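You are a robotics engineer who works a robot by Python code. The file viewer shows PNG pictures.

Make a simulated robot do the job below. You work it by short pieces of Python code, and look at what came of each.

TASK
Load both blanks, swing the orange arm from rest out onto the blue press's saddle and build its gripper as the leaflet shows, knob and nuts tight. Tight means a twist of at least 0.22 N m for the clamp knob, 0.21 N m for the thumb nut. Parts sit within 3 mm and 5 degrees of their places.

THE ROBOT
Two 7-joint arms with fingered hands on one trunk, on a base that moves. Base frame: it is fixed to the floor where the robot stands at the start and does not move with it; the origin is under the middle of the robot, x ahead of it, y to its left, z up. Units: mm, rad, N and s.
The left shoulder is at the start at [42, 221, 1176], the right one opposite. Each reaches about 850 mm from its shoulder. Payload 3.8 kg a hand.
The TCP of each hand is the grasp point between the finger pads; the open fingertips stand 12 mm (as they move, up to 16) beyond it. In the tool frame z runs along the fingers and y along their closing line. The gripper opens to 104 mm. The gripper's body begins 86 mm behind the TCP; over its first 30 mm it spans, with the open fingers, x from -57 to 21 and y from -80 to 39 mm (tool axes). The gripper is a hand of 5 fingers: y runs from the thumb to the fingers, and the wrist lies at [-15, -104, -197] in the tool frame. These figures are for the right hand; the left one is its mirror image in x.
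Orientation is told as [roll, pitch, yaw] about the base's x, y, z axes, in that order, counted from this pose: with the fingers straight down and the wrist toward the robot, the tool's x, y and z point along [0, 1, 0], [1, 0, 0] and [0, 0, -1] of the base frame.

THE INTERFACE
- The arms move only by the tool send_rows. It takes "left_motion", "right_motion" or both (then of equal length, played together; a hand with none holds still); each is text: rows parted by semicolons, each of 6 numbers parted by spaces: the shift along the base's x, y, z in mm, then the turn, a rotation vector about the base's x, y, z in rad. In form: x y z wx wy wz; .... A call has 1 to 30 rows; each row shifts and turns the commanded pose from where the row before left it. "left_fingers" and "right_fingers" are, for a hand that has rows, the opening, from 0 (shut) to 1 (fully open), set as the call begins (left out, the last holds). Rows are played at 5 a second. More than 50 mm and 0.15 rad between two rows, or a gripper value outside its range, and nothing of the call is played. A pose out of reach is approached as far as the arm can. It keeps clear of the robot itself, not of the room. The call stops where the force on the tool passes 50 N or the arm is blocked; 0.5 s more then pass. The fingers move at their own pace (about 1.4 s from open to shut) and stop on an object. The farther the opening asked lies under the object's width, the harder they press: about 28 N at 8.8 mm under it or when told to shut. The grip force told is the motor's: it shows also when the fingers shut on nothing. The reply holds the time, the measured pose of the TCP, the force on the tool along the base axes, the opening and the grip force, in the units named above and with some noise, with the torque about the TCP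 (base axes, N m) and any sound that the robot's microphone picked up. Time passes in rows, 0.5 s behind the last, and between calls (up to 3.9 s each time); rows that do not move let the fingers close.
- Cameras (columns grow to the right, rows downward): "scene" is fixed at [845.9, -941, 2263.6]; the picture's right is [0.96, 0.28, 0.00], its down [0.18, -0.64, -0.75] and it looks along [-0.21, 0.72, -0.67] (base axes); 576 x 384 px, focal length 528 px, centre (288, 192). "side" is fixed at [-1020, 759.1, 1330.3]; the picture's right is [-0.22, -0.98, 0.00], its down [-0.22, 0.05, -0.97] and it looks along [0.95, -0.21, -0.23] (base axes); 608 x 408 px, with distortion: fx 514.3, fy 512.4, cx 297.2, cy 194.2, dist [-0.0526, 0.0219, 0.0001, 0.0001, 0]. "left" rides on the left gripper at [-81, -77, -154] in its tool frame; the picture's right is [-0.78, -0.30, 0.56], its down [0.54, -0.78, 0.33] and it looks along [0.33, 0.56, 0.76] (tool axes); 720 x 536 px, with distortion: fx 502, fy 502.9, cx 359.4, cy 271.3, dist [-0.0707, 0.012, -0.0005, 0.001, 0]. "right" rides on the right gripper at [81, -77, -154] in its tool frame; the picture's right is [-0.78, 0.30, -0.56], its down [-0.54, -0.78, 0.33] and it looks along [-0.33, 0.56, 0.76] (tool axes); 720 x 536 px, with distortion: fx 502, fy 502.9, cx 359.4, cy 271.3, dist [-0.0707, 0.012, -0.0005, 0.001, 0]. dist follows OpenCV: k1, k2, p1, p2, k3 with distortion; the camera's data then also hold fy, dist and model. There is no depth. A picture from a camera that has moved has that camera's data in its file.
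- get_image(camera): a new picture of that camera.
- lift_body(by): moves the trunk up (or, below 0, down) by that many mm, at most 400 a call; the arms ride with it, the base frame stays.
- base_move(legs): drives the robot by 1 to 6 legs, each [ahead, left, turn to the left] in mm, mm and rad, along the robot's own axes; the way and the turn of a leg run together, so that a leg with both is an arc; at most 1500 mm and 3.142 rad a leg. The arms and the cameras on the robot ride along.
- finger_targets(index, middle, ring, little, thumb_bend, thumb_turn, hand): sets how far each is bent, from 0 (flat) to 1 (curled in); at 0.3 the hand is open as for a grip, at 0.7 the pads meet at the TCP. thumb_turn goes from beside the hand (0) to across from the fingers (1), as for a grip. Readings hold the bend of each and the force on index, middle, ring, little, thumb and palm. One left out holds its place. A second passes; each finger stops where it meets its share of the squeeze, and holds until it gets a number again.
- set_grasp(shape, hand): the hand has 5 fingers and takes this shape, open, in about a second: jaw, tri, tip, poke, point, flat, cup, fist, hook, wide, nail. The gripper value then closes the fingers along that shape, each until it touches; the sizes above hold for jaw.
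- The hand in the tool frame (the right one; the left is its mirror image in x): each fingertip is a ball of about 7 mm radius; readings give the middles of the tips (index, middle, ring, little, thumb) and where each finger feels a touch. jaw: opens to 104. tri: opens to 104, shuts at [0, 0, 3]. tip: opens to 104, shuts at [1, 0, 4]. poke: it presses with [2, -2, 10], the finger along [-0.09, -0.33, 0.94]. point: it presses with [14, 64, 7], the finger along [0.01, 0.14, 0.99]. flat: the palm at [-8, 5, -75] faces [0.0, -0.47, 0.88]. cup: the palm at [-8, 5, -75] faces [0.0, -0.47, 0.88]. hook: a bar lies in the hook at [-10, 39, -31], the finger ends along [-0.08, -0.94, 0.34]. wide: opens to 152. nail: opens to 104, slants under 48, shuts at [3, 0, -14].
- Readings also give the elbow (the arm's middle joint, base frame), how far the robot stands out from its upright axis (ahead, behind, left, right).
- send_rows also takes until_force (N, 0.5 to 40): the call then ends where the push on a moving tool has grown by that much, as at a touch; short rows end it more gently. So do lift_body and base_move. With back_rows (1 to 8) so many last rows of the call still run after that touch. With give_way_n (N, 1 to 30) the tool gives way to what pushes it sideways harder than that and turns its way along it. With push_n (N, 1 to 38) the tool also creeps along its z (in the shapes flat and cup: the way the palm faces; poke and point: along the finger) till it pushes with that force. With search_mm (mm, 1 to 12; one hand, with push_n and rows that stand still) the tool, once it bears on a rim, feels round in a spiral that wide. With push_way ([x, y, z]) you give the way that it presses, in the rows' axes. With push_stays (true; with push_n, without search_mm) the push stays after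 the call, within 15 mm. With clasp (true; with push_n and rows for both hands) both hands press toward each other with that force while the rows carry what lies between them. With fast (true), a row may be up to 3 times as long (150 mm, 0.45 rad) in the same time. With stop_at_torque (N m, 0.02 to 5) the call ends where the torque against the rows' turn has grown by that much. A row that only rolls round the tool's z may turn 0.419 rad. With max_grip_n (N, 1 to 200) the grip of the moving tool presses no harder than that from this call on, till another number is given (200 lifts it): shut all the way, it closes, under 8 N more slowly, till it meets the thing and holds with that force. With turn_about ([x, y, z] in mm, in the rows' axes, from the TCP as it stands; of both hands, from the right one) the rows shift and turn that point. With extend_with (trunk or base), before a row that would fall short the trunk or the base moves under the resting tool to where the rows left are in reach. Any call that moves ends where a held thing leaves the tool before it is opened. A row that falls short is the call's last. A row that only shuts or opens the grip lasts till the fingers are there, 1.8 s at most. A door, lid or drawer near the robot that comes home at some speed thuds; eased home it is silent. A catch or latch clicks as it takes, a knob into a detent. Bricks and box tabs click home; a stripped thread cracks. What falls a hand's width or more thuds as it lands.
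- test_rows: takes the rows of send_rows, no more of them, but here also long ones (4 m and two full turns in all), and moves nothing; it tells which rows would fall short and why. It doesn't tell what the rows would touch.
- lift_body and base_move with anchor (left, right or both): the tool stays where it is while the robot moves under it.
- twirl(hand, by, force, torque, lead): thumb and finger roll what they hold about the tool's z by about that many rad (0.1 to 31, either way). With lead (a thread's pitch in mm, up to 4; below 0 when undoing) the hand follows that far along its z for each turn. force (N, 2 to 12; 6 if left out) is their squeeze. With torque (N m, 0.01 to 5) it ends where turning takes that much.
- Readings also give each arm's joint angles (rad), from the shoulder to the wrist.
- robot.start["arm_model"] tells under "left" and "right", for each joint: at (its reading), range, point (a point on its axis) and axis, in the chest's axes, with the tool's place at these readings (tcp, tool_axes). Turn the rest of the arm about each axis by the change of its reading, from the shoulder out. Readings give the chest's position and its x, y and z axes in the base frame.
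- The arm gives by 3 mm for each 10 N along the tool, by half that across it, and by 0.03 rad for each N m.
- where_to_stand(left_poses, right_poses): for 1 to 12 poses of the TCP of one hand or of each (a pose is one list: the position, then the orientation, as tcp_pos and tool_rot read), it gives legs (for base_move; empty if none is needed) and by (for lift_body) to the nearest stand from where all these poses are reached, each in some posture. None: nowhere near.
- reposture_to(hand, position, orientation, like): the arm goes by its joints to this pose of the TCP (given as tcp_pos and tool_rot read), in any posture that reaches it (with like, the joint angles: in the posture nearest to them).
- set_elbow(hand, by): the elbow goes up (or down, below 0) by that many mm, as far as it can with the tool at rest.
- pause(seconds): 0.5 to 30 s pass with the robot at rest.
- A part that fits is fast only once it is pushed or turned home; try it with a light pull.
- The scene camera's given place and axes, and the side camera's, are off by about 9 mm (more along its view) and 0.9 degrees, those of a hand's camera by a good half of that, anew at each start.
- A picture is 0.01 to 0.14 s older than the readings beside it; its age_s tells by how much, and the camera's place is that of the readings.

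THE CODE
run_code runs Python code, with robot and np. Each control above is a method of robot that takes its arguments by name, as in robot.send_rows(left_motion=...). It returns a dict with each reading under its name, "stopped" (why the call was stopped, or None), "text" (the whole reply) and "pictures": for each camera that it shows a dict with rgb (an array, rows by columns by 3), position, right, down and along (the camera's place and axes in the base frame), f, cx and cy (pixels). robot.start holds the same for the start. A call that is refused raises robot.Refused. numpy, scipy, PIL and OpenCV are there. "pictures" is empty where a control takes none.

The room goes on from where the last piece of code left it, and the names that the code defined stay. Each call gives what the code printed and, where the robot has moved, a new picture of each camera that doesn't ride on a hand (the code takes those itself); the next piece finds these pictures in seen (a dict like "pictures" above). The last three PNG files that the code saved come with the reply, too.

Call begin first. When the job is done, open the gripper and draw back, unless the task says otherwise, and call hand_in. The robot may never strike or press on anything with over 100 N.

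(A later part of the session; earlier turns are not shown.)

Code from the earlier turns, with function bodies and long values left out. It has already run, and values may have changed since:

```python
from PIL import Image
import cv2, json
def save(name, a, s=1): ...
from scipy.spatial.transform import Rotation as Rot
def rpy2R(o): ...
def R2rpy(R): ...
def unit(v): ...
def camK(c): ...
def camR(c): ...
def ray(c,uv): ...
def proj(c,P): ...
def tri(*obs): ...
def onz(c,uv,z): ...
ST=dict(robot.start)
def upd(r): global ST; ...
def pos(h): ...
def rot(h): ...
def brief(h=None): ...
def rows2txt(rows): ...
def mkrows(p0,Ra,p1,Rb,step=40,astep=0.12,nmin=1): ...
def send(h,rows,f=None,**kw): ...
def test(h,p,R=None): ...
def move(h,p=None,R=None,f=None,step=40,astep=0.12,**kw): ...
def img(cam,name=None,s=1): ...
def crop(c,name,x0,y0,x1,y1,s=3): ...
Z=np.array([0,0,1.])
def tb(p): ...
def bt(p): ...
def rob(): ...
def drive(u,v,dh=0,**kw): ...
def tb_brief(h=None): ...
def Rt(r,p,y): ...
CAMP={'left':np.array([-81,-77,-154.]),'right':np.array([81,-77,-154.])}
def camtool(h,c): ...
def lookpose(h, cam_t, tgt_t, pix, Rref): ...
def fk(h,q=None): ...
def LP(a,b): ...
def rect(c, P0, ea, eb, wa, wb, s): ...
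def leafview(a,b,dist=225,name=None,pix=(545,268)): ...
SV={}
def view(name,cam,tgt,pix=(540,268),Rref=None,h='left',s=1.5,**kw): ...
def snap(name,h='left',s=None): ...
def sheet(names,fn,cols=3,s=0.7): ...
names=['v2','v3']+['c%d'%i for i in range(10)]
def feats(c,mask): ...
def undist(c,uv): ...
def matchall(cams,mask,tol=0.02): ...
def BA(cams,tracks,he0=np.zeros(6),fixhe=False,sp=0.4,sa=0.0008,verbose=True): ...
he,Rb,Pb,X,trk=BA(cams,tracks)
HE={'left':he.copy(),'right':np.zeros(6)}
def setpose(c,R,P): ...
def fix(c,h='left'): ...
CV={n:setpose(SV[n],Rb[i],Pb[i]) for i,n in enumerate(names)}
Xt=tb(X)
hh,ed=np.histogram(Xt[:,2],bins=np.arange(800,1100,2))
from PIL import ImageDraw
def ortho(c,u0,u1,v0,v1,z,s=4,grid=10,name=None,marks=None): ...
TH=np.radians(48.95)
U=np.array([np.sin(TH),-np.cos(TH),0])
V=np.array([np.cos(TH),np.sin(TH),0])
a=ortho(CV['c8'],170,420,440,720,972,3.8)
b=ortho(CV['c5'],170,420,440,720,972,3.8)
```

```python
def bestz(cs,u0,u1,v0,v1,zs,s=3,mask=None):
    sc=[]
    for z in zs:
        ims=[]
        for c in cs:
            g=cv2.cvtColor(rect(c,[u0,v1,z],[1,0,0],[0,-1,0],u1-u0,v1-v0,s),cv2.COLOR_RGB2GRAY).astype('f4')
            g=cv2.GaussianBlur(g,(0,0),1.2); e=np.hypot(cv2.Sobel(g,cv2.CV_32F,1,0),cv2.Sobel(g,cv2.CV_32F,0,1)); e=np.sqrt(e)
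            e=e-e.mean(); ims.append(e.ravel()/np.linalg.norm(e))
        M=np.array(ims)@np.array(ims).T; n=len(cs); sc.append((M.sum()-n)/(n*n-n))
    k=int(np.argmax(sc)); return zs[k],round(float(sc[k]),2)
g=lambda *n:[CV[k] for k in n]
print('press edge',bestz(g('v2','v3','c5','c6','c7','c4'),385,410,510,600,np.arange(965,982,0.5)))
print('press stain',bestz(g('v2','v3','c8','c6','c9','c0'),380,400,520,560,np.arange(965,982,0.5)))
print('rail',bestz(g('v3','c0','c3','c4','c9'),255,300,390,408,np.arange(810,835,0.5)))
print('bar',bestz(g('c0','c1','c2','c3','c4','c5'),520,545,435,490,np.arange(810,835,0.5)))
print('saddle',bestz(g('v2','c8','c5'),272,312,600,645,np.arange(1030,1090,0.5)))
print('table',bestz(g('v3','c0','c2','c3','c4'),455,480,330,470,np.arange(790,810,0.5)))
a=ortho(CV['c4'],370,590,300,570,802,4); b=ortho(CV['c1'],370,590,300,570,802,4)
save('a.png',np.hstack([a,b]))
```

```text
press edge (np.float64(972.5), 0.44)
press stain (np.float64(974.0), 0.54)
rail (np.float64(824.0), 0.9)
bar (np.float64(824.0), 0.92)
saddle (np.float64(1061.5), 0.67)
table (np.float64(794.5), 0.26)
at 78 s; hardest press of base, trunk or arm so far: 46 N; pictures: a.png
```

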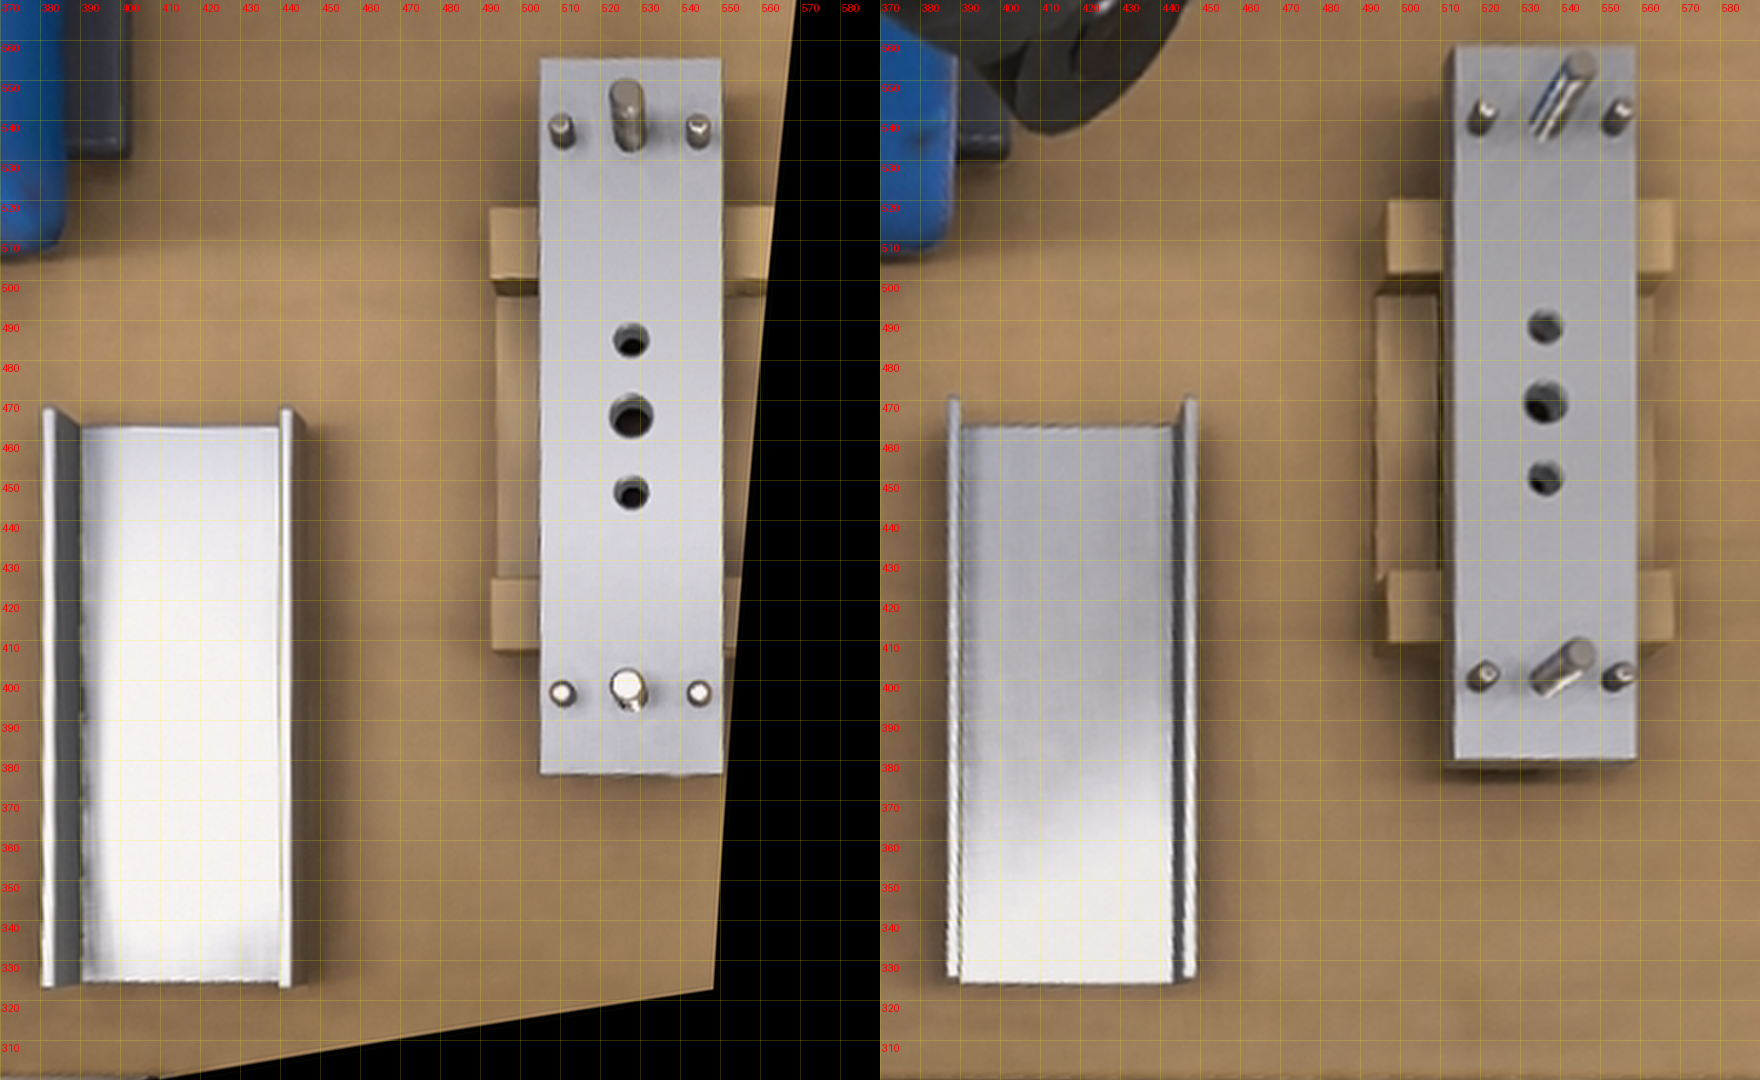

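```python
def triO(*obs):
    # obs: (cam,(u,v,z)) points read from ortho views
    P,e=tri(*[(c,proj(c,bt(p))[0]) for c,p in obs]); return tb(P),e
def o2(px,py,u0=370,v1=570,s=4,z=802): return (u0+px/s,v1-py/s,z)
for a,b in [((48,408),(74,397)),((286,408),(311,397)),((47,987),(73,976)),((285,987),(310,976)),((627,95),(700,67)),((627,686),(700,655)),((561,693),(608,674)),((540,58),(574,46)),((722,774),(757,758))]:
    print(triO((CV['c4'],o2(*a)),(CV['c1'],o2(*b))))
r=upd(robot.set_grasp(shape='jaw',hand='left')); print(ST['left_fingertips'],ST['left_width'])
for f in (0.8,0.6,0.4,0.25):
    send('left',[np.zeros(6)]*3,f); print(f,ST['left_fingertips'],ST['left_width'])
for sh in ('tri','tip','nail'):
    r=upd(robot.set_grasp(shape=sh,hand='left')); print(sh,ST['left_fingertips'],ST['left_width'])
    for f in (0.6,0.4,0.25):
        send('left',[np.zeros(6)]*4,f); print(f,ST['left_fingertips'],ST['left_width'])
    snap(sh)
sheet(['tri','tip','nail'],'a.png',3,0.9)
```

```text
(array([388.22 , 463.82 , 818.112]), [0.1, 0.1])
(array([445.394, 463.9  , 817.879]), [0.2, 0.2])
(array([387.935, 324.416, 817.817]), [0.0, 0.0])
(array([445.15 , 324.419, 817.611]), [0.0, 0.0])
(array([528.815, 526.373, 846.236]), [0.1, 0.1])
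(array([528.851, 393.955, 846.085]), [0.0, 0.0])
(array([512.804, 393.79 , 831.053]), [0.1, 0.1])
(array([507.132, 545.305, 823.455]), [0.0, 0.0])
(array([550.278, 375.412, 824.622]), [0.1, 0.1])
[[-5.9, 52.4, 5.1], [10.6, 49.5, 4.1], [28.1, 48.6, 1.8], [41.7, 47.3, -14.6], [-3.9, -55.4, 3.2]] 94.8
0.8 [[-5.5, 49.6, 3.6], [10.9, 47.5, 3.9], [27.1, 48.4, -0.1], [42.6, 48.9, -15.1], [0.6, -48.8, 2.8]] 79.2
0.6 [[-6.3, 37.8, 4.4], [10.8, 37.3, 4.0], [27.1, 38.1, -0.2], [41.6, 41.6, -12.1], [0.0, -38.4, 3.9]] 60.9
0.4 [[-6.5, 26.4, 4.8], [10.8, 27.7, 4.1], [27.6, 29.6, 0.5], [42.8, 31.3, -12.2], [-0.1, -27.9, 3.0]] 40.7
0.25 [[-6.2, 19.4, 4.0], [11.3, 19.5, 3.4], [27.1, 20.3, -0.3], [42.6, 23.2, -12.0], [0.0, -20.7, 2.6]] 26.1
tri [[-9.2, 58.5, 2.5], [9.2, 59.0, 4.0], [25.3, -6.8, -52.4], [35.7, -9.0, -57.2], [0.7, -58.4, 1.8]] 95.1
0.6 [[-9.3, 38.1, 3.5], [9.4, 38.6, 4.7], [24.9, -6.9, -54.7], [36.9, -8.1, -62.0], [-0.1, -39.0, 3.0]] 62.8
0.4 [[-9.0, 27.8, 3.6], [9.2, 28.1, 4.3], [24.9, -6.9, -54.7], [36.9, -8.1, -62.0], [0.1, -28.7, 2.7]] 42.1
0.25 [[-8.6, 19.7, 4.6], [9.2, 19.8, 3.8], [24.9, -6.9, -54.7], [36.2, -7.7, -62.2], [0.0, -21.4, 2.8]] 24.7
tip [[-0.4, 57.9, 1.9], [9.2, -3.5, -44.5], [24.9, -6.9, -54.7], [36.2, -7.7, -62.2], [0.2, -58.9, 2.4]] 103.3
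0.6 [[0.4, 38.1, 4.7], [8.9, -4.1, -47.4], [24.9, -6.9, -54.7], [37.1, -7.6, -61.6], [-0.1, -39.2, 3.7]] 63.5
0.4 [[-0.3, 27.6, 3.3], [8.9, -4.1, -47.4], [24.9, -6.9, -54.7], [37.1, -7.6, -61.6], [0.0, -29.1, 2.3]] 41.9
0.25 [[0.2, 19.5, 3.6], [9.1, -3.0, -47.2], [24.9, -6.9, -54.7], [35.9, -8.2, -61.8], [-0.2, -21.5, 3.0]] 25.8
nail [[-0.7, 56.0, 2.9], [9.1, -3.0, -47.2], [24.9, -6.9, -54.7], [35.9, -8.2, -61.8], [0.1, -58.4, 2.7]] 96.7
0.6 [[0.2, 37.5, -2.4], [8.9, -3.4, -47.1], [24.9, -6.9, -54.7], [37.3, -8.1, -61.7], [-0.7, -39.3, -4.0]] 61.9
0.4 [[-2.0, 26.9, -13.8], [8.9, -3.4, -47.1], [24.9, -6.9, -54.7], [36.2, -8.1, -61.9], [-0.3, -29.1, -14.9]] 41.6
0.25 [[-1.6, 20.2, -14.2], [8.9, -3.4, -47.1], [24.9, -6.9, -54.7], [36.7, -7.0, -60.7], [-1.9, -20.9, -14.6]] 25.6
at 104 s; hardest press of base, trunk or arm so far: 46 N; pictures: scene, side, a.png
```

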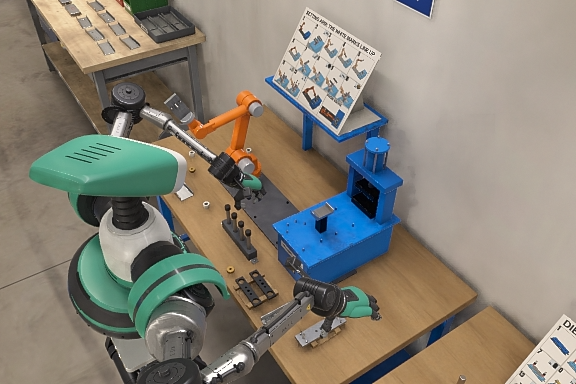

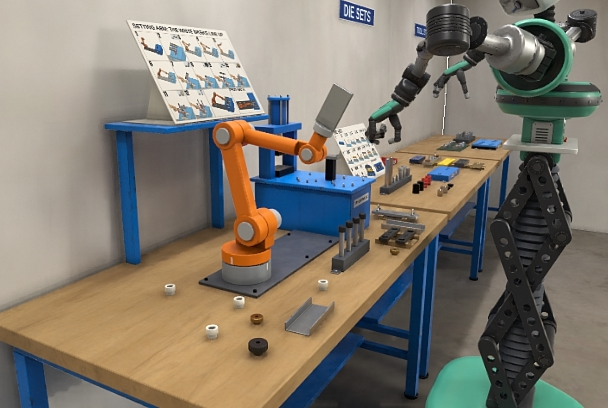

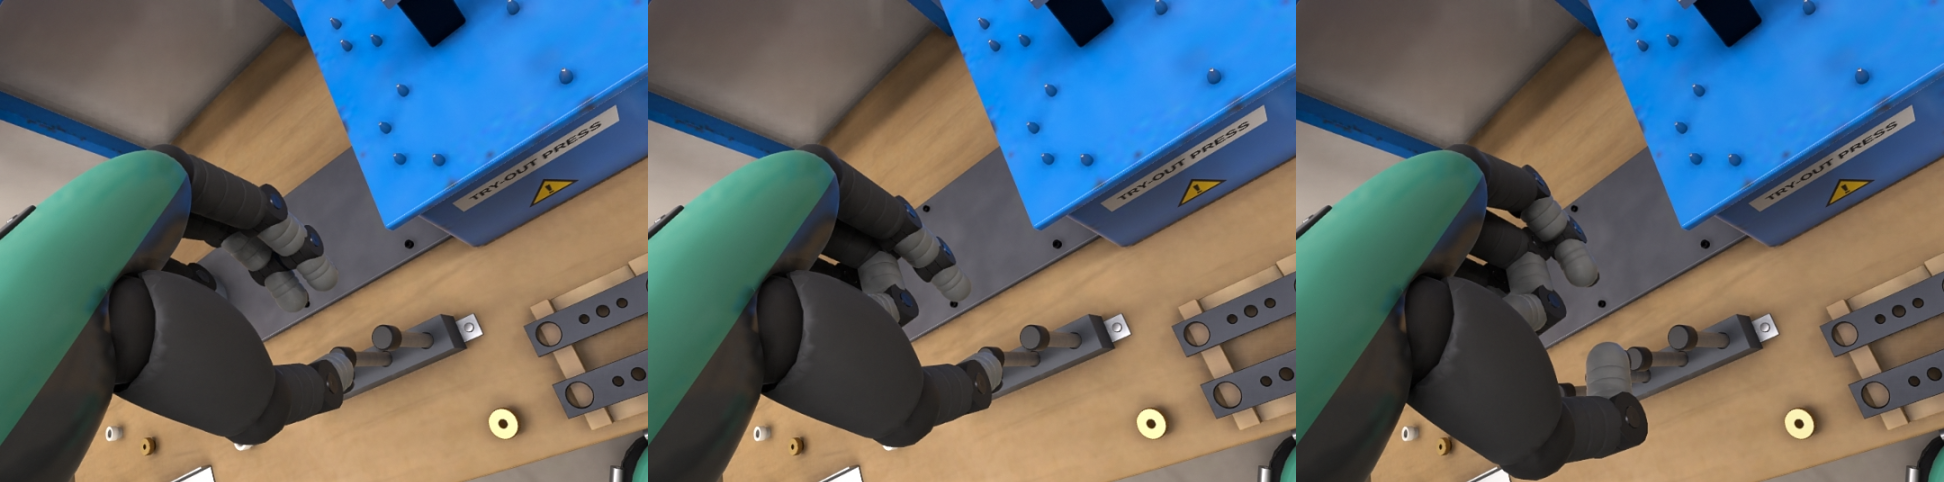

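```python
c2=CV['v2'];c6=CV['c6'];c5=CV['c5'];c7=CV['c7'];c8=CV['c8']
save('a.png',np.hstack([c6['rgb'],c7['rgb']]),1.35)
a=ortho(c8,255,330,575,670,1062,9,grid=5); b=ortho(c5,255,330,575,670,1062,9,grid=5)
save('b.png',np.hstack([a,b]))
for n,p in [('crownFL',(465,148)),('crownTL',(433,78)),('pillarL',(577,257)),('pillarR',(742,147))]:
    print(n,[tb(onz(c2,np.array(p)/1.5,z)) for z in (973,1170,1200)])
```

```text
crownFL [array([ 150.326, 1043.879,  973.   ]), array([ 198.296,  730.841, 1170.   ]), array([ 205.601,  683.171, 1200.   ])]
crownTL [array([ 150.43 , 1208.892,  973.   ]), array([ 198.354,  823.59 , 1170.   ]), array([ 205.652,  764.915, 1200.   ])]
pillarL [array([200.141, 805.284, 973.   ]), array([ 226.295,  596.735, 1170.   ]), array([ 230.278,  564.976, 1200.   ])]
pillarR [array([360.85 , 801.073, 973.   ]), array([ 316.624,  594.368, 1170.   ]), array([ 309.889,  562.89 , 1200.   ])]
at 104 s; hardest press of base, trunk or arm so far: 46 N; pictures: a.png, b.png
```

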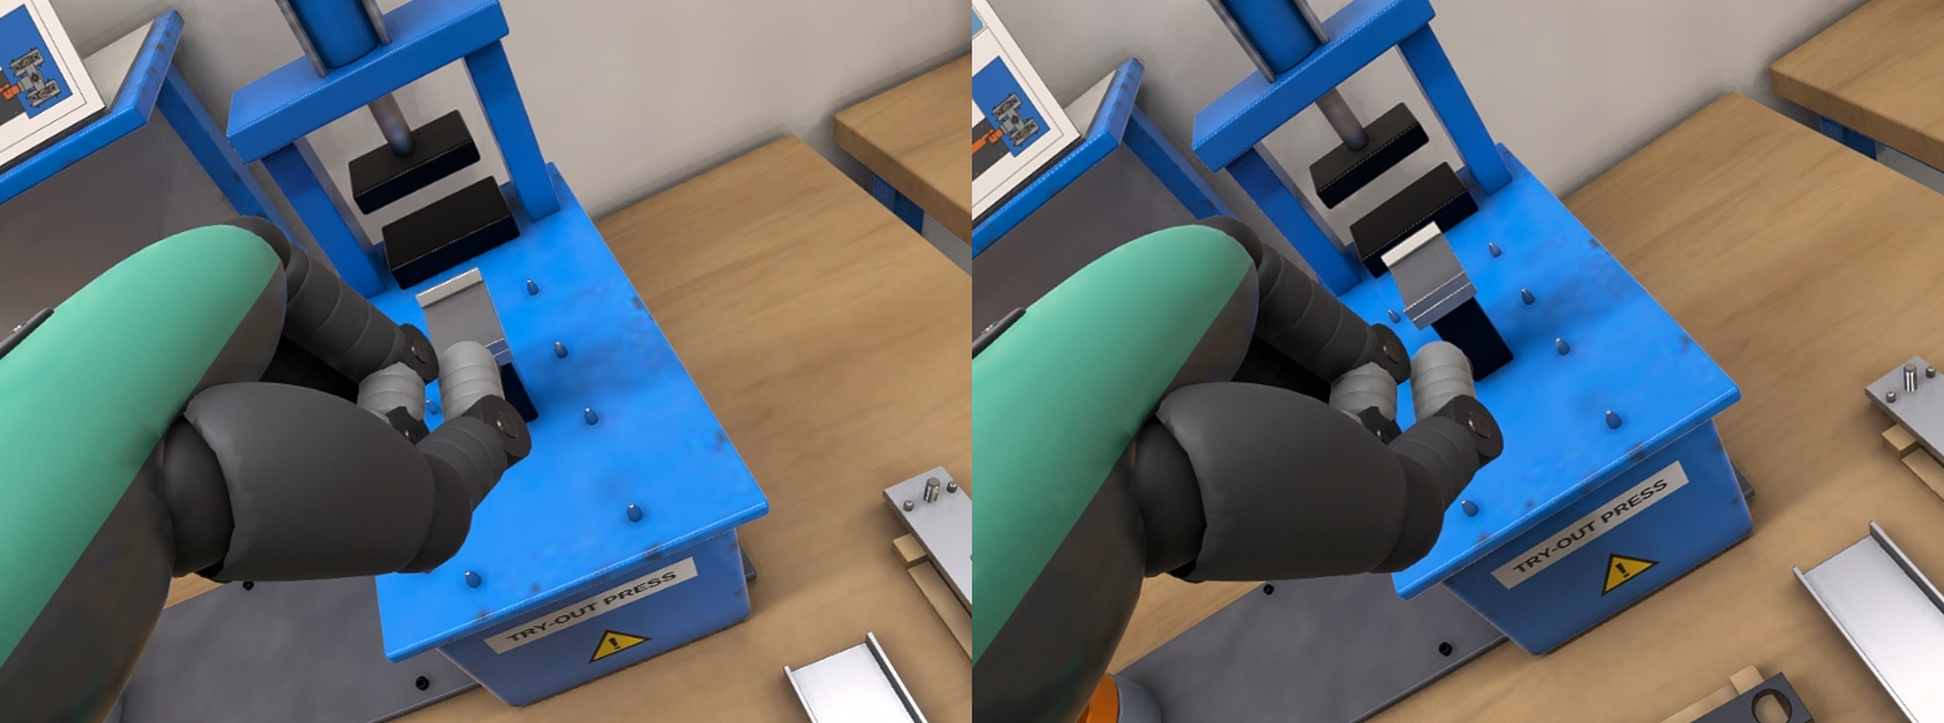

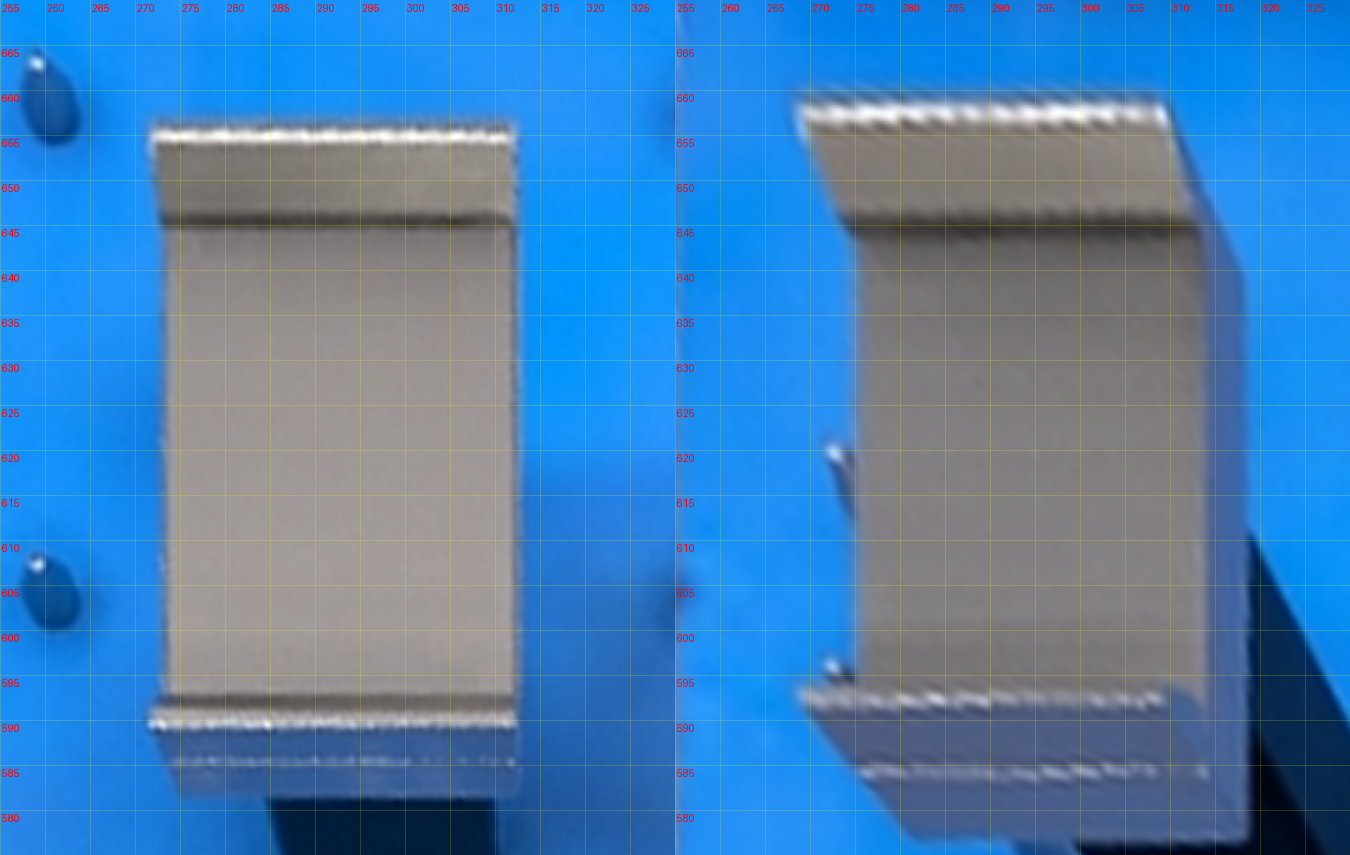

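```python
def segd(a,b,c,d):
    t=np.linspace(0,1,15)[:,None]; P=a+(b-a)*t; e=d-c
    s=np.clip(((P-c)@e)/max(e@e,1e-9),0,1)[:,None]; return np.linalg.norm(P-(c+s*e),axis=1).min()
A_=lambda *x: np.array(x,float)
ORANGE=[(A_(-230,615,800),A_(-230,615,930),70),(A_(-260,600,930),A_(-270,645,1197),50),(A_(-290,640,1197),A_(-180,645,1197),42),(A_(-235,640,1197),A_(-235,430,1156),35),(A_(-245,430,1156),A_(-258,352,1304),40)]
BOXES=[((183,495,800),(403,885,973)),((272,588,973),(313,655,1069)),((190,790,973),(400,885,1270)),((-330,755,1190),(165,1000,1220)),((-900,303,700),(720,1000,800))]
def clear(h):
    P=tb(fk(h)[0]); R=rot(h); p=pos(h)
    caps={'upper':(P[1],P[3],62),'elbow':(P[3],P[3]+0.01,75),'fore':(P[3],P[5],40),'wrist':(P[5],P[6],50),'cam':(tb(p+R@CAMP[h]),tb(p+R@CAMP[h])+.01,25)}
    best=(1e9,'')
    for k,(a,b,r) in caps.items():
        for j,(c,d,r2) in enumerate(ORANGE):
            best=min(best,(segd(a,b,c,d)-r-r2,k+'-orange%d'%j))
        Q=a+(b-a)*np.linspace(0,1,12)[:,None]
        for j,(lo,hi) in enumerate(BOXES):
            best=min(best,(np.linalg.norm(Q-np.clip(Q,lo,hi),axis=1).min()-r,k+'-box%d'%j))
    return round(best[0]),best[1]
def go(h,p=None,R=None,f=None,lim=15,seg=90,quiet=False,**kw):
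    # p in table frame; stepwise with clearance check
    p0=pos(h);Ra=rot(h); p=p0 if p is None else bt(p); R=Ra if R is None else R
    w=Rot.from_matrix(R@Ra.T).as_rotvec()
    n=max(1,int(np.ceil(max(np.linalg.norm(p-p0)/seg,np.linalg.norm(w)/0.35))))
    c0=clear(h)[0]
    for i in range(1,n+1):
        r=move(h,p0+(p-p0)*i/n,Rot.from_rotvec(w*i/n).as_matrix()@Ra,f,**kw)
        c=clear(h)
        if r['stopped']: tb_brief(h); raise RuntimeError('stopped '+str(r['stopped']))
        if i<n and c[0]+min(0,c[0]-c0)<lim and c[0]<c0: tb_brief(h); raise RuntimeError('clearance %s at step %d/%d'%(c,i,n))
        c0=c[0]
    e=np.linalg.norm(pos(h)-p); ea=np.linalg.norm(Rot.from_matrix(R@rot(h).T).as_rotvec())
    if not quiet or e>4 or ea>0.03: print(h,'at',tb(pos(h)).round(1),'err %.1f %.3f'%(e,ea),'clear',clear(h),'elb',tb(ST[h+'_elbow']).round(),'q',ST[h+'_joint angles'])
    return r
def shape(h,s,f=None):
    upd(robot.set_grasp(shape=s,hand=h))
    if f is not None: fing(h,f)
def fing(h,f,n=4,**kw): return send(h,[np.zeros(6)]*n,f,**kw)
def hs(h): print(h,'p',tb(pos(h)).round(1),'F',tb(ST[h+'_force']).round(1),'M',tb(ST[h+'_moment']).round(2),'w',ST[h+'_width'],'g',ST[h+'_grasp_force'],'ff',ST[h+'_finger forces'],'stop',ST['stopped'])
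def shot(name=None,h='left',s=1.5,wait=True):
    if wait: upd(robot.pause(seconds=0.5))
    c=fix(img(h,(name+'.png') if name else None,s),h); c['tcp']=pos(h); c['R']=rot(h); c['hand']=h
    if name: CV[name]=c
    return c
shape('left','tri',0.76)
go('left',[400,380,1080],Rt(0,0,-0.9))
go('left',[416.7,394.1,1000],Rt(0,0,-np.pi/2))
go('left',[416.7,394.1,870])
c=shot('a'); print(ST['left_fingertips'])
```

```text
left at [ 400.7  380.5 1078.9] err 1.4 0.006 clear (199, 'elbow-orange4') elb [  20.  263. 1419.] q [1.82, 0.641, -2.128, 2.14, 0.969, -0.63, 0.913]
left at [415.1 395.1 999.5] err 2.0 0.005 clear (150, 'wrist-box0') elb [  47.  281. 1344.] q [1.511, 0.534, -2.018, 1.714, 1.874, -0.534, -0.667]
left at [416.1 394.4 870.5] err 0.9 0.001 clear (48, 'wrist-box0') elb [  83.  271. 1262.] q [1.175, 0.408, -1.974, 1.37, 1.909, -0.456, -0.951]
[[-8.5, 46.6, 3.2], [9.6, 46.5, 4.0], [24.9, -6.9, -54.7], [36.7, -7.0, -60.7], [-1.3, -46.9, 3.3]]
at 114 s; hardest press of base, trunk or arm so far: 46 N; pictures: scene, side, a.png
```

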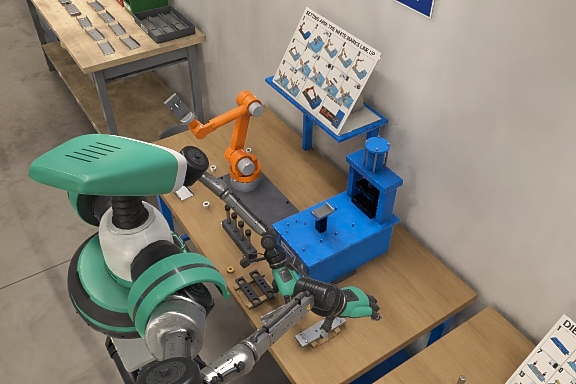

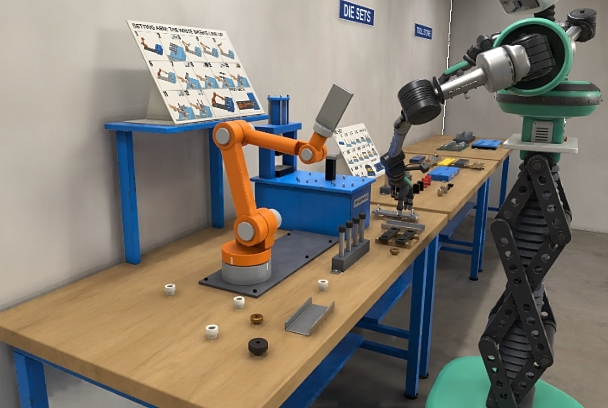

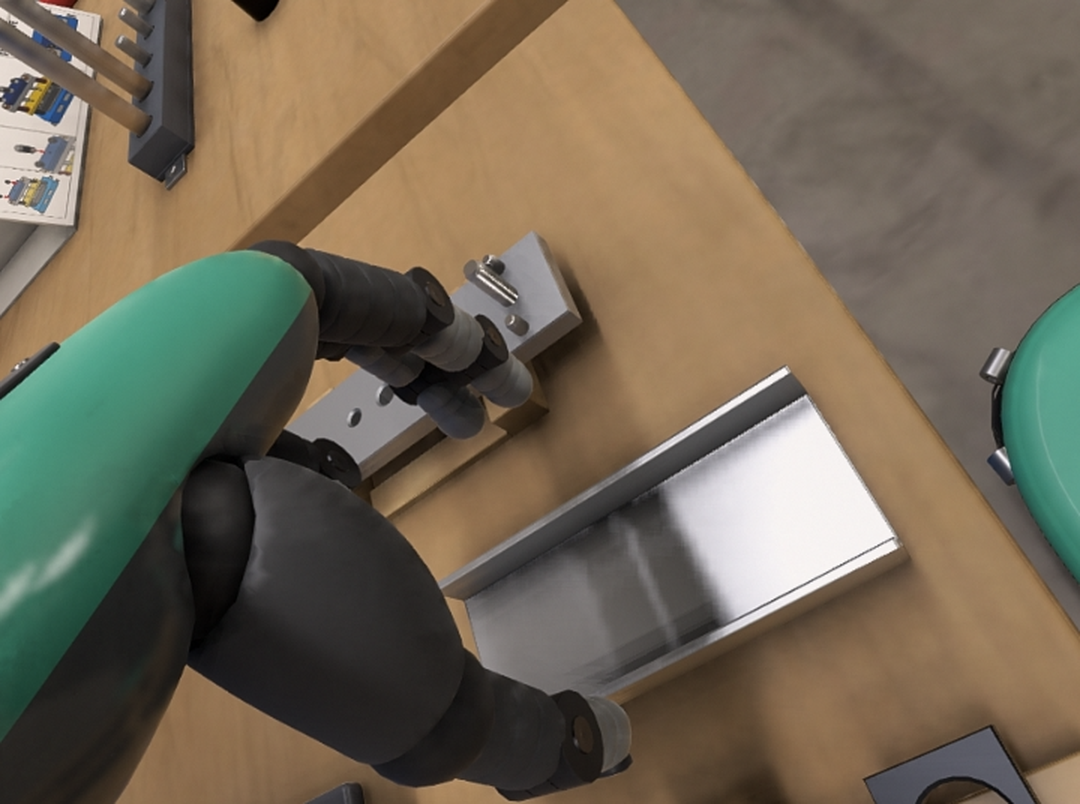

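```python
def overlay(c,name,pts=(),lines=(),circ=(),s=2,box=None,tips=False):
    im=Image.fromarray(c['rgb']).resize((int(c['rgb'].shape[1]*s),int(c['rgb'].shape[0]*s)),Image.LANCZOS); d=ImageDraw.Draw(im)
    P=lambda p:(proj(c,bt(p))+0.5)*s-0.5
    for p in pts:
        x,y=P(p)[0]; d.line([x-5,y,x+5,y],fill=(255,0,0)); d.line([x,y-5,x,y+5],fill=(255,0,0))
    for l in lines:
        l=np.array(l,float); Q=np.vstack([np.linspace(a,b,8) for a,b in zip(l[:-1],l[1:])]); d.line([tuple(x) for x in P(Q)],fill=(0,255,0))
    for p,r in circ:
        t=np.linspace(0,2*np.pi,49); Q=np.array(p,float)+r*np.c_[np.cos(t),np.sin(t),0*t]; d.line([tuple(x) for x in P(Q)],fill=(0,255,0))
    if tips:
        for t in ST[c['hand']+'_fingertips']:
            p=c['tcp']+c['R']@np.array(t); x,y=P(tb(p))[0]; r=7*502/np.linalg.norm(p-c['position'])*s; d.ellipse([x-r,y-r,x+r,y+r],outline=(255,0,255))
    if box: im=im.crop([int(b*s) for b in box])
    if name: im.save(name)
    return np.array(im)
def rectl(u,v,z,a,b): return [(u-a,v-b,z),(u+a,v-b,z),(u+a,v+b,z),(u-a,v+b,z),(u-a,v-b,z)]
overlay(c,'a.png',lines=[rectl(416.7,394.1,818,29.9,69.8),rectl(416.7,394.1,800,29.9,69.8),rectl(528.8,460.2,824,21.6,85)],tips=True)
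go('left',[416.7,394.1,825])
def down(h,d,F=3,step=2,**kw):
    n=int(np.ceil(abs(d)/step)); r=send(h,[np.r_[0,0,-d/n,0,0,0]]*n,until_force=F,**kw); hs(h); return r
r=down('left',20,3,1.5); print(r['text'])
```

```text
left at [417.7 395.7 828.5] err 4.0 0.015 clear (34, 'wrist-box0') elb [  98.  259. 1225.] q [1.038, 0.349, -1.902, 1.197, 1.97, -0.466, -1.127]
left p [420.5 396.3 830.4] F [2.7 0.5 3.7] M [ 0.04 -0.21 -0.01] w 81.4 g 0.2 ff [0.1, 5.8, 0.0, 0.0, 0.0, 0.0] stop stopped in row 2 (left hand): the force on the tool changed by as much as was asked; the commanded pose now lies on the row's line, as far along as the tool got
time: 115.7
left_tcp_pos: [577.4, 22.7, 830.4]
left_tool_rot: [0.0, -0.023, -0.713]
left_force: [2.4, -1.4, 3.7]
left_moment: [-0.11, -0.18, -0.01]
left_width: 81.4
left_grasp_force: 0.2
left_shape: tri
left_bend: [0.39, 0.38, 0.95, 0.96, 0.4, 0.99]
left_finger forces: [0.1, 5.8, 0.0, 0.0, 0.0, 0.0]
left_fingertips: [[-8.8, 46.5, 4.3], [7.6, 49.7, 5.6], [24.9, -6.9, -54.7], [36.7, -7.0, -60.7], [-1.3, -46.9, 3.3]]
left_touch: [-, [9.7, 50.0, 11.5], -, -, -]
left_joint angles: [1.038, 0.354, -1.899, 1.21, 1.963, -0.461, -1.122]
left_elbow: [242.4, 127.2, 1224.4]
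right_tcp_pos: [791.4, -246.6, 1252.1]
right_tool_rot: [0.004, -0.006, 0.863]
right_force: [0.3, -0.8, 0.6]
right_moment: [0.01, -0.03, 0.0]
right_width: 103.7
right_grasp_force: 0.1
right_shape: jaw
right_bend: [0.3, 0.3, 0.3, 0.3, 0.3, 0.97]
right_finger forces: [0.0, 0.0, 0.1, 0.0, 0.0, 0.0]
right_fingertips: [[6.5, 57.9, 2.9], [-11.2, 58.9, 3.7], [-28.5, 59.0, 0.3], [-43.0, 57.8, -19.6], [0.5, -59.0, 2.5]]
right_joint angles: [0.812, 2.264, -0.744, 2.449, 1.716, -0.737, 0.489]
right_elbow: [592.6, -626.9, 1510.0]
left joints allow a turn about the tool's z of: [0.873, -0.175]
trunk travel left (down, up): [-448.0, 9.0]
robot x, y, heading: [304.2, -254.2, 0.86]
stands out: [450.0, 362.0, 373.0, 534.0]
chest position: [286.7, -277.5, 1378.8]
chest axes: [[0.6505, 0.7595, -0.0005], [-0.7595, 0.6505, 0.0005], [0.0007, 0.0, 1.0]]
hardest press of base, trunk or arm so far: 46 N
stops so far: 1
stopped in row 2 (left hand): the force on the tool changed by as much as was asked; the commanded pose now lies on the row's line, as far along as the tool got
at 116 s; hardest press of base, trunk or arm so far: 46 N; pictures: scene, side, a.png
```

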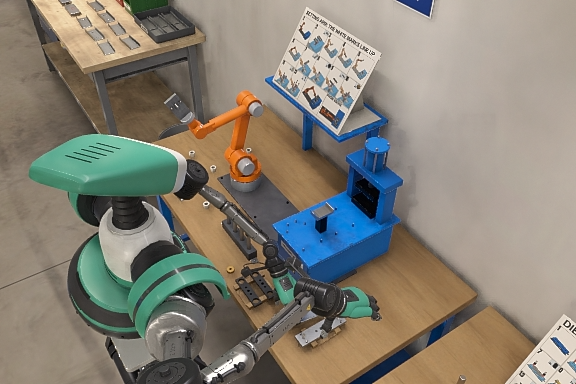

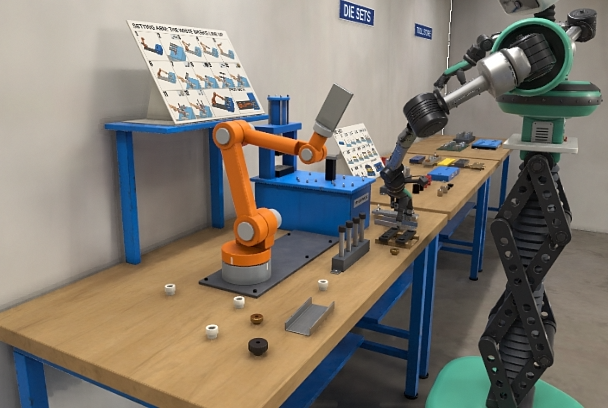

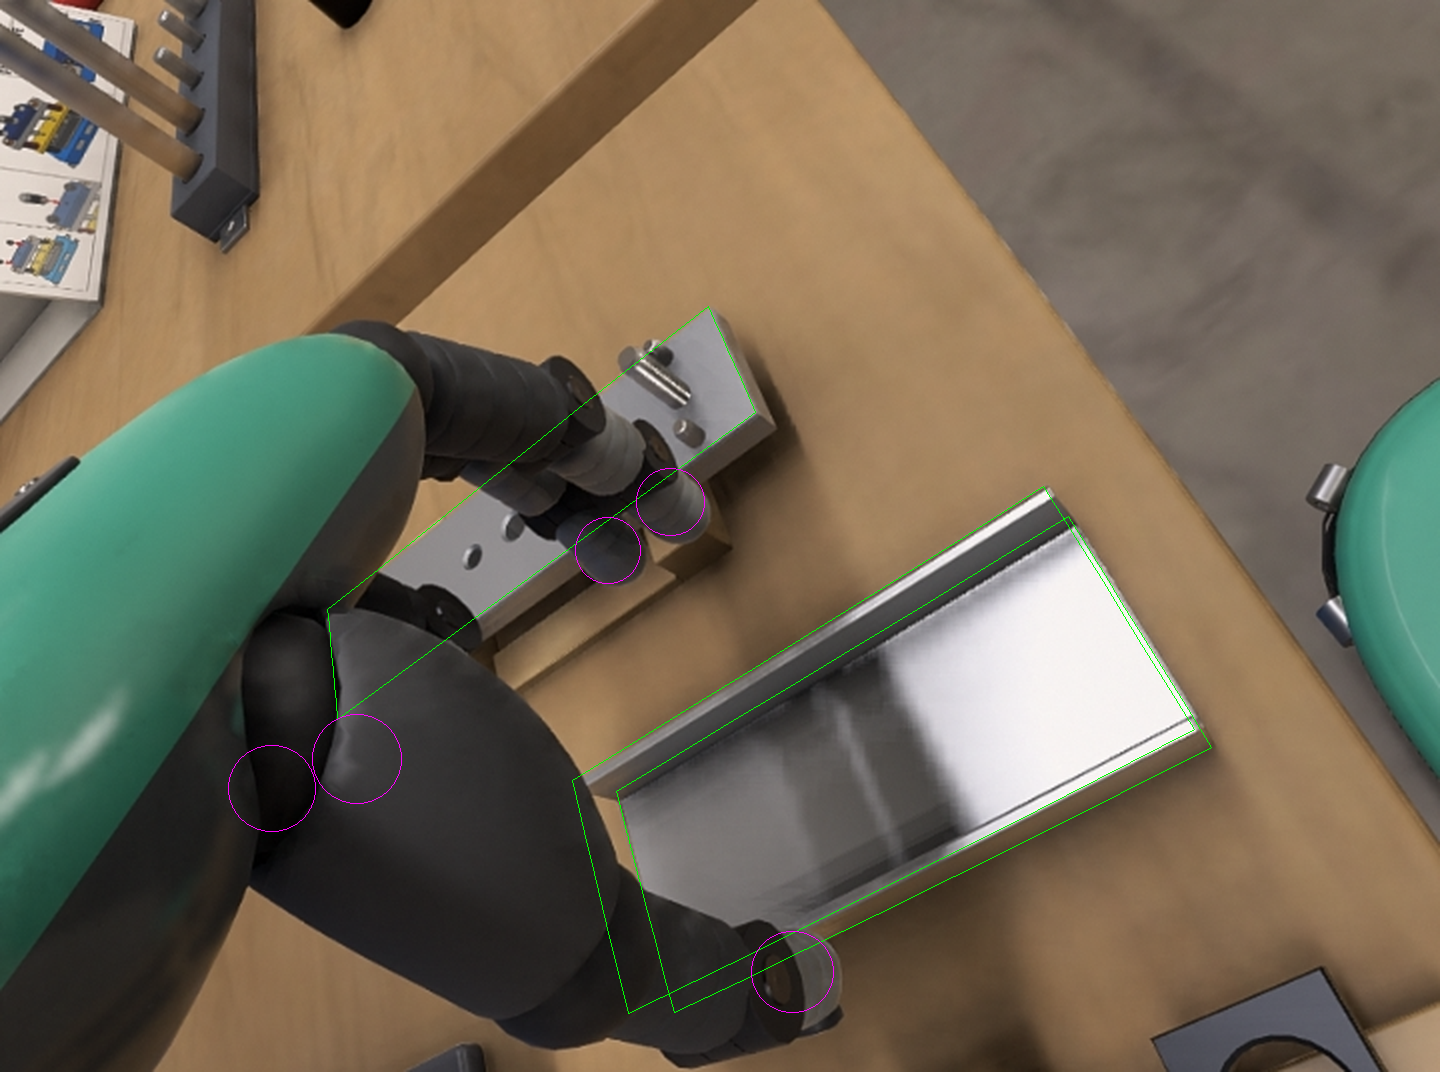

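```python
c=shot(None)
overlay(c,'a.png',lines=[rectl(416.7,394.1,818,29.9,69.8),rectl(416.7,394.1,800,29.9,69.8),rectl(528.8,460.2,824,21.6,85)],tips=True)
hs('left')
```

```text
left p [419.7 395.2 829.8] F [ 2.2 -0.1  3.9] M [ 0.   -0.16 -0.04] w 79.5 g 0.1 ff [0.0, 5.9, 0.1, 0.0, 0.0, 0.0] stop None
at 116 s; hardest press of base, trunk or arm so far: 46 N; pictures: scene, side, a.png
```

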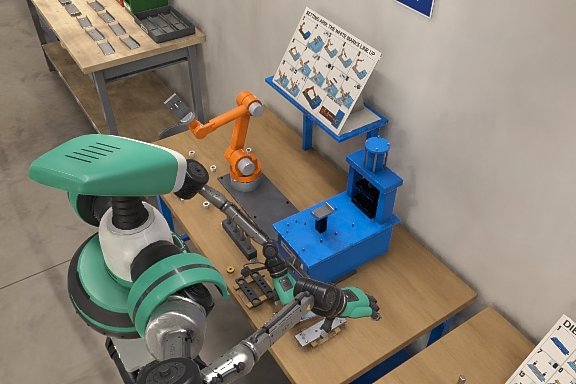

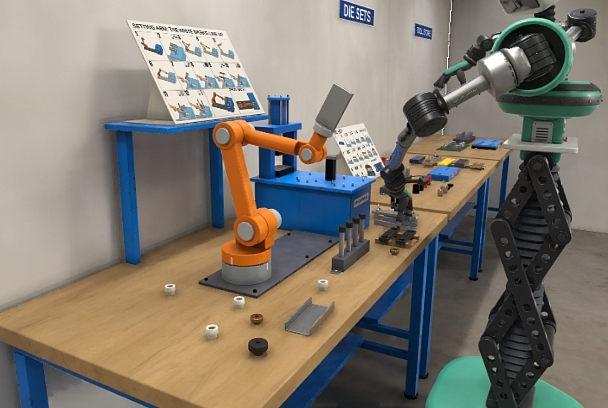

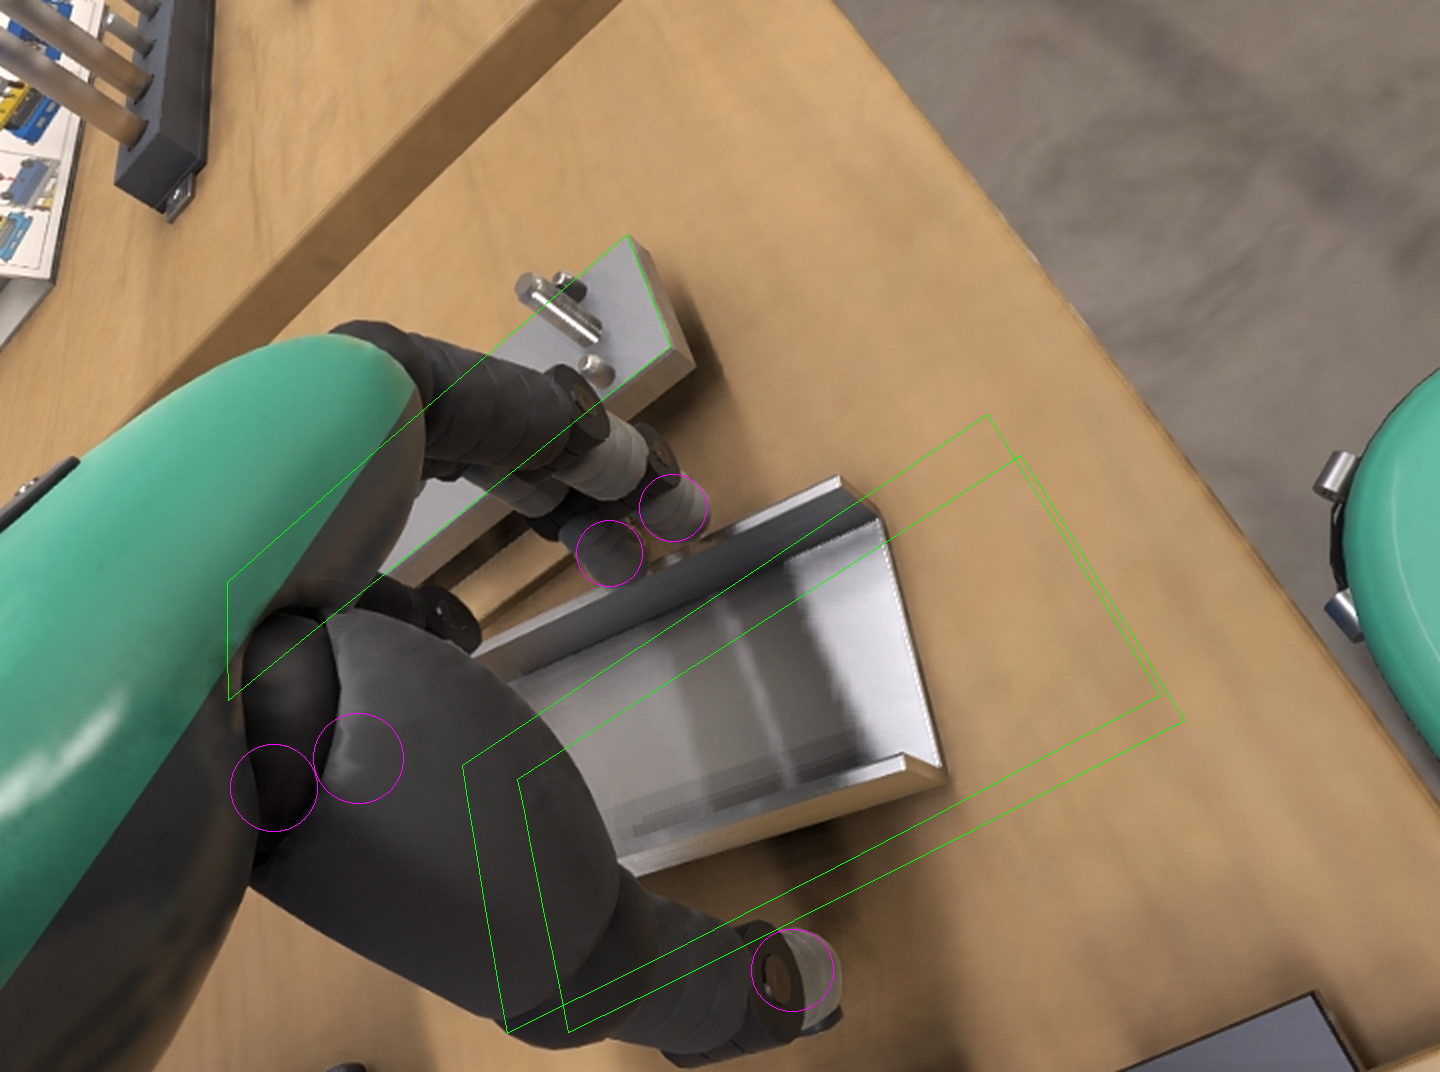

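```python
cb0=c
move('left',pos('left')+[0,0,60],step=10); hs('left')
cb1=shot(None)
go('left',[420,380,960],Rt(0,0,-1.3),step=20)
cb2=shot('b')
a=ortho(cb1,350,530,330,540,818,5); b=ortho(cb2,350,530,330,540,818,5)
save('a.png',np.hstack([a,b]))
```

```text
left p [417.9 395.1 889.4] F [ 0.3 -0.   1.2] M [ 0.03 -0.03 -0.01] w 79.8 g 0.0 ff [0.1, 0.1, 0.0, 0.0, 0.1, 0.1] stop None
left at [418.7 379.4 958.6] err 2.0 0.008 clear (133, 'wrist-box0') elb [  52.  281. 1336.] q [1.47, 0.517, -2.112, 1.787, 1.246, -0.38, 0.122]
at 120 s; hardest press of base, trunk or arm so far: 46 N; pictures: scene, side, b.png, a.png
```

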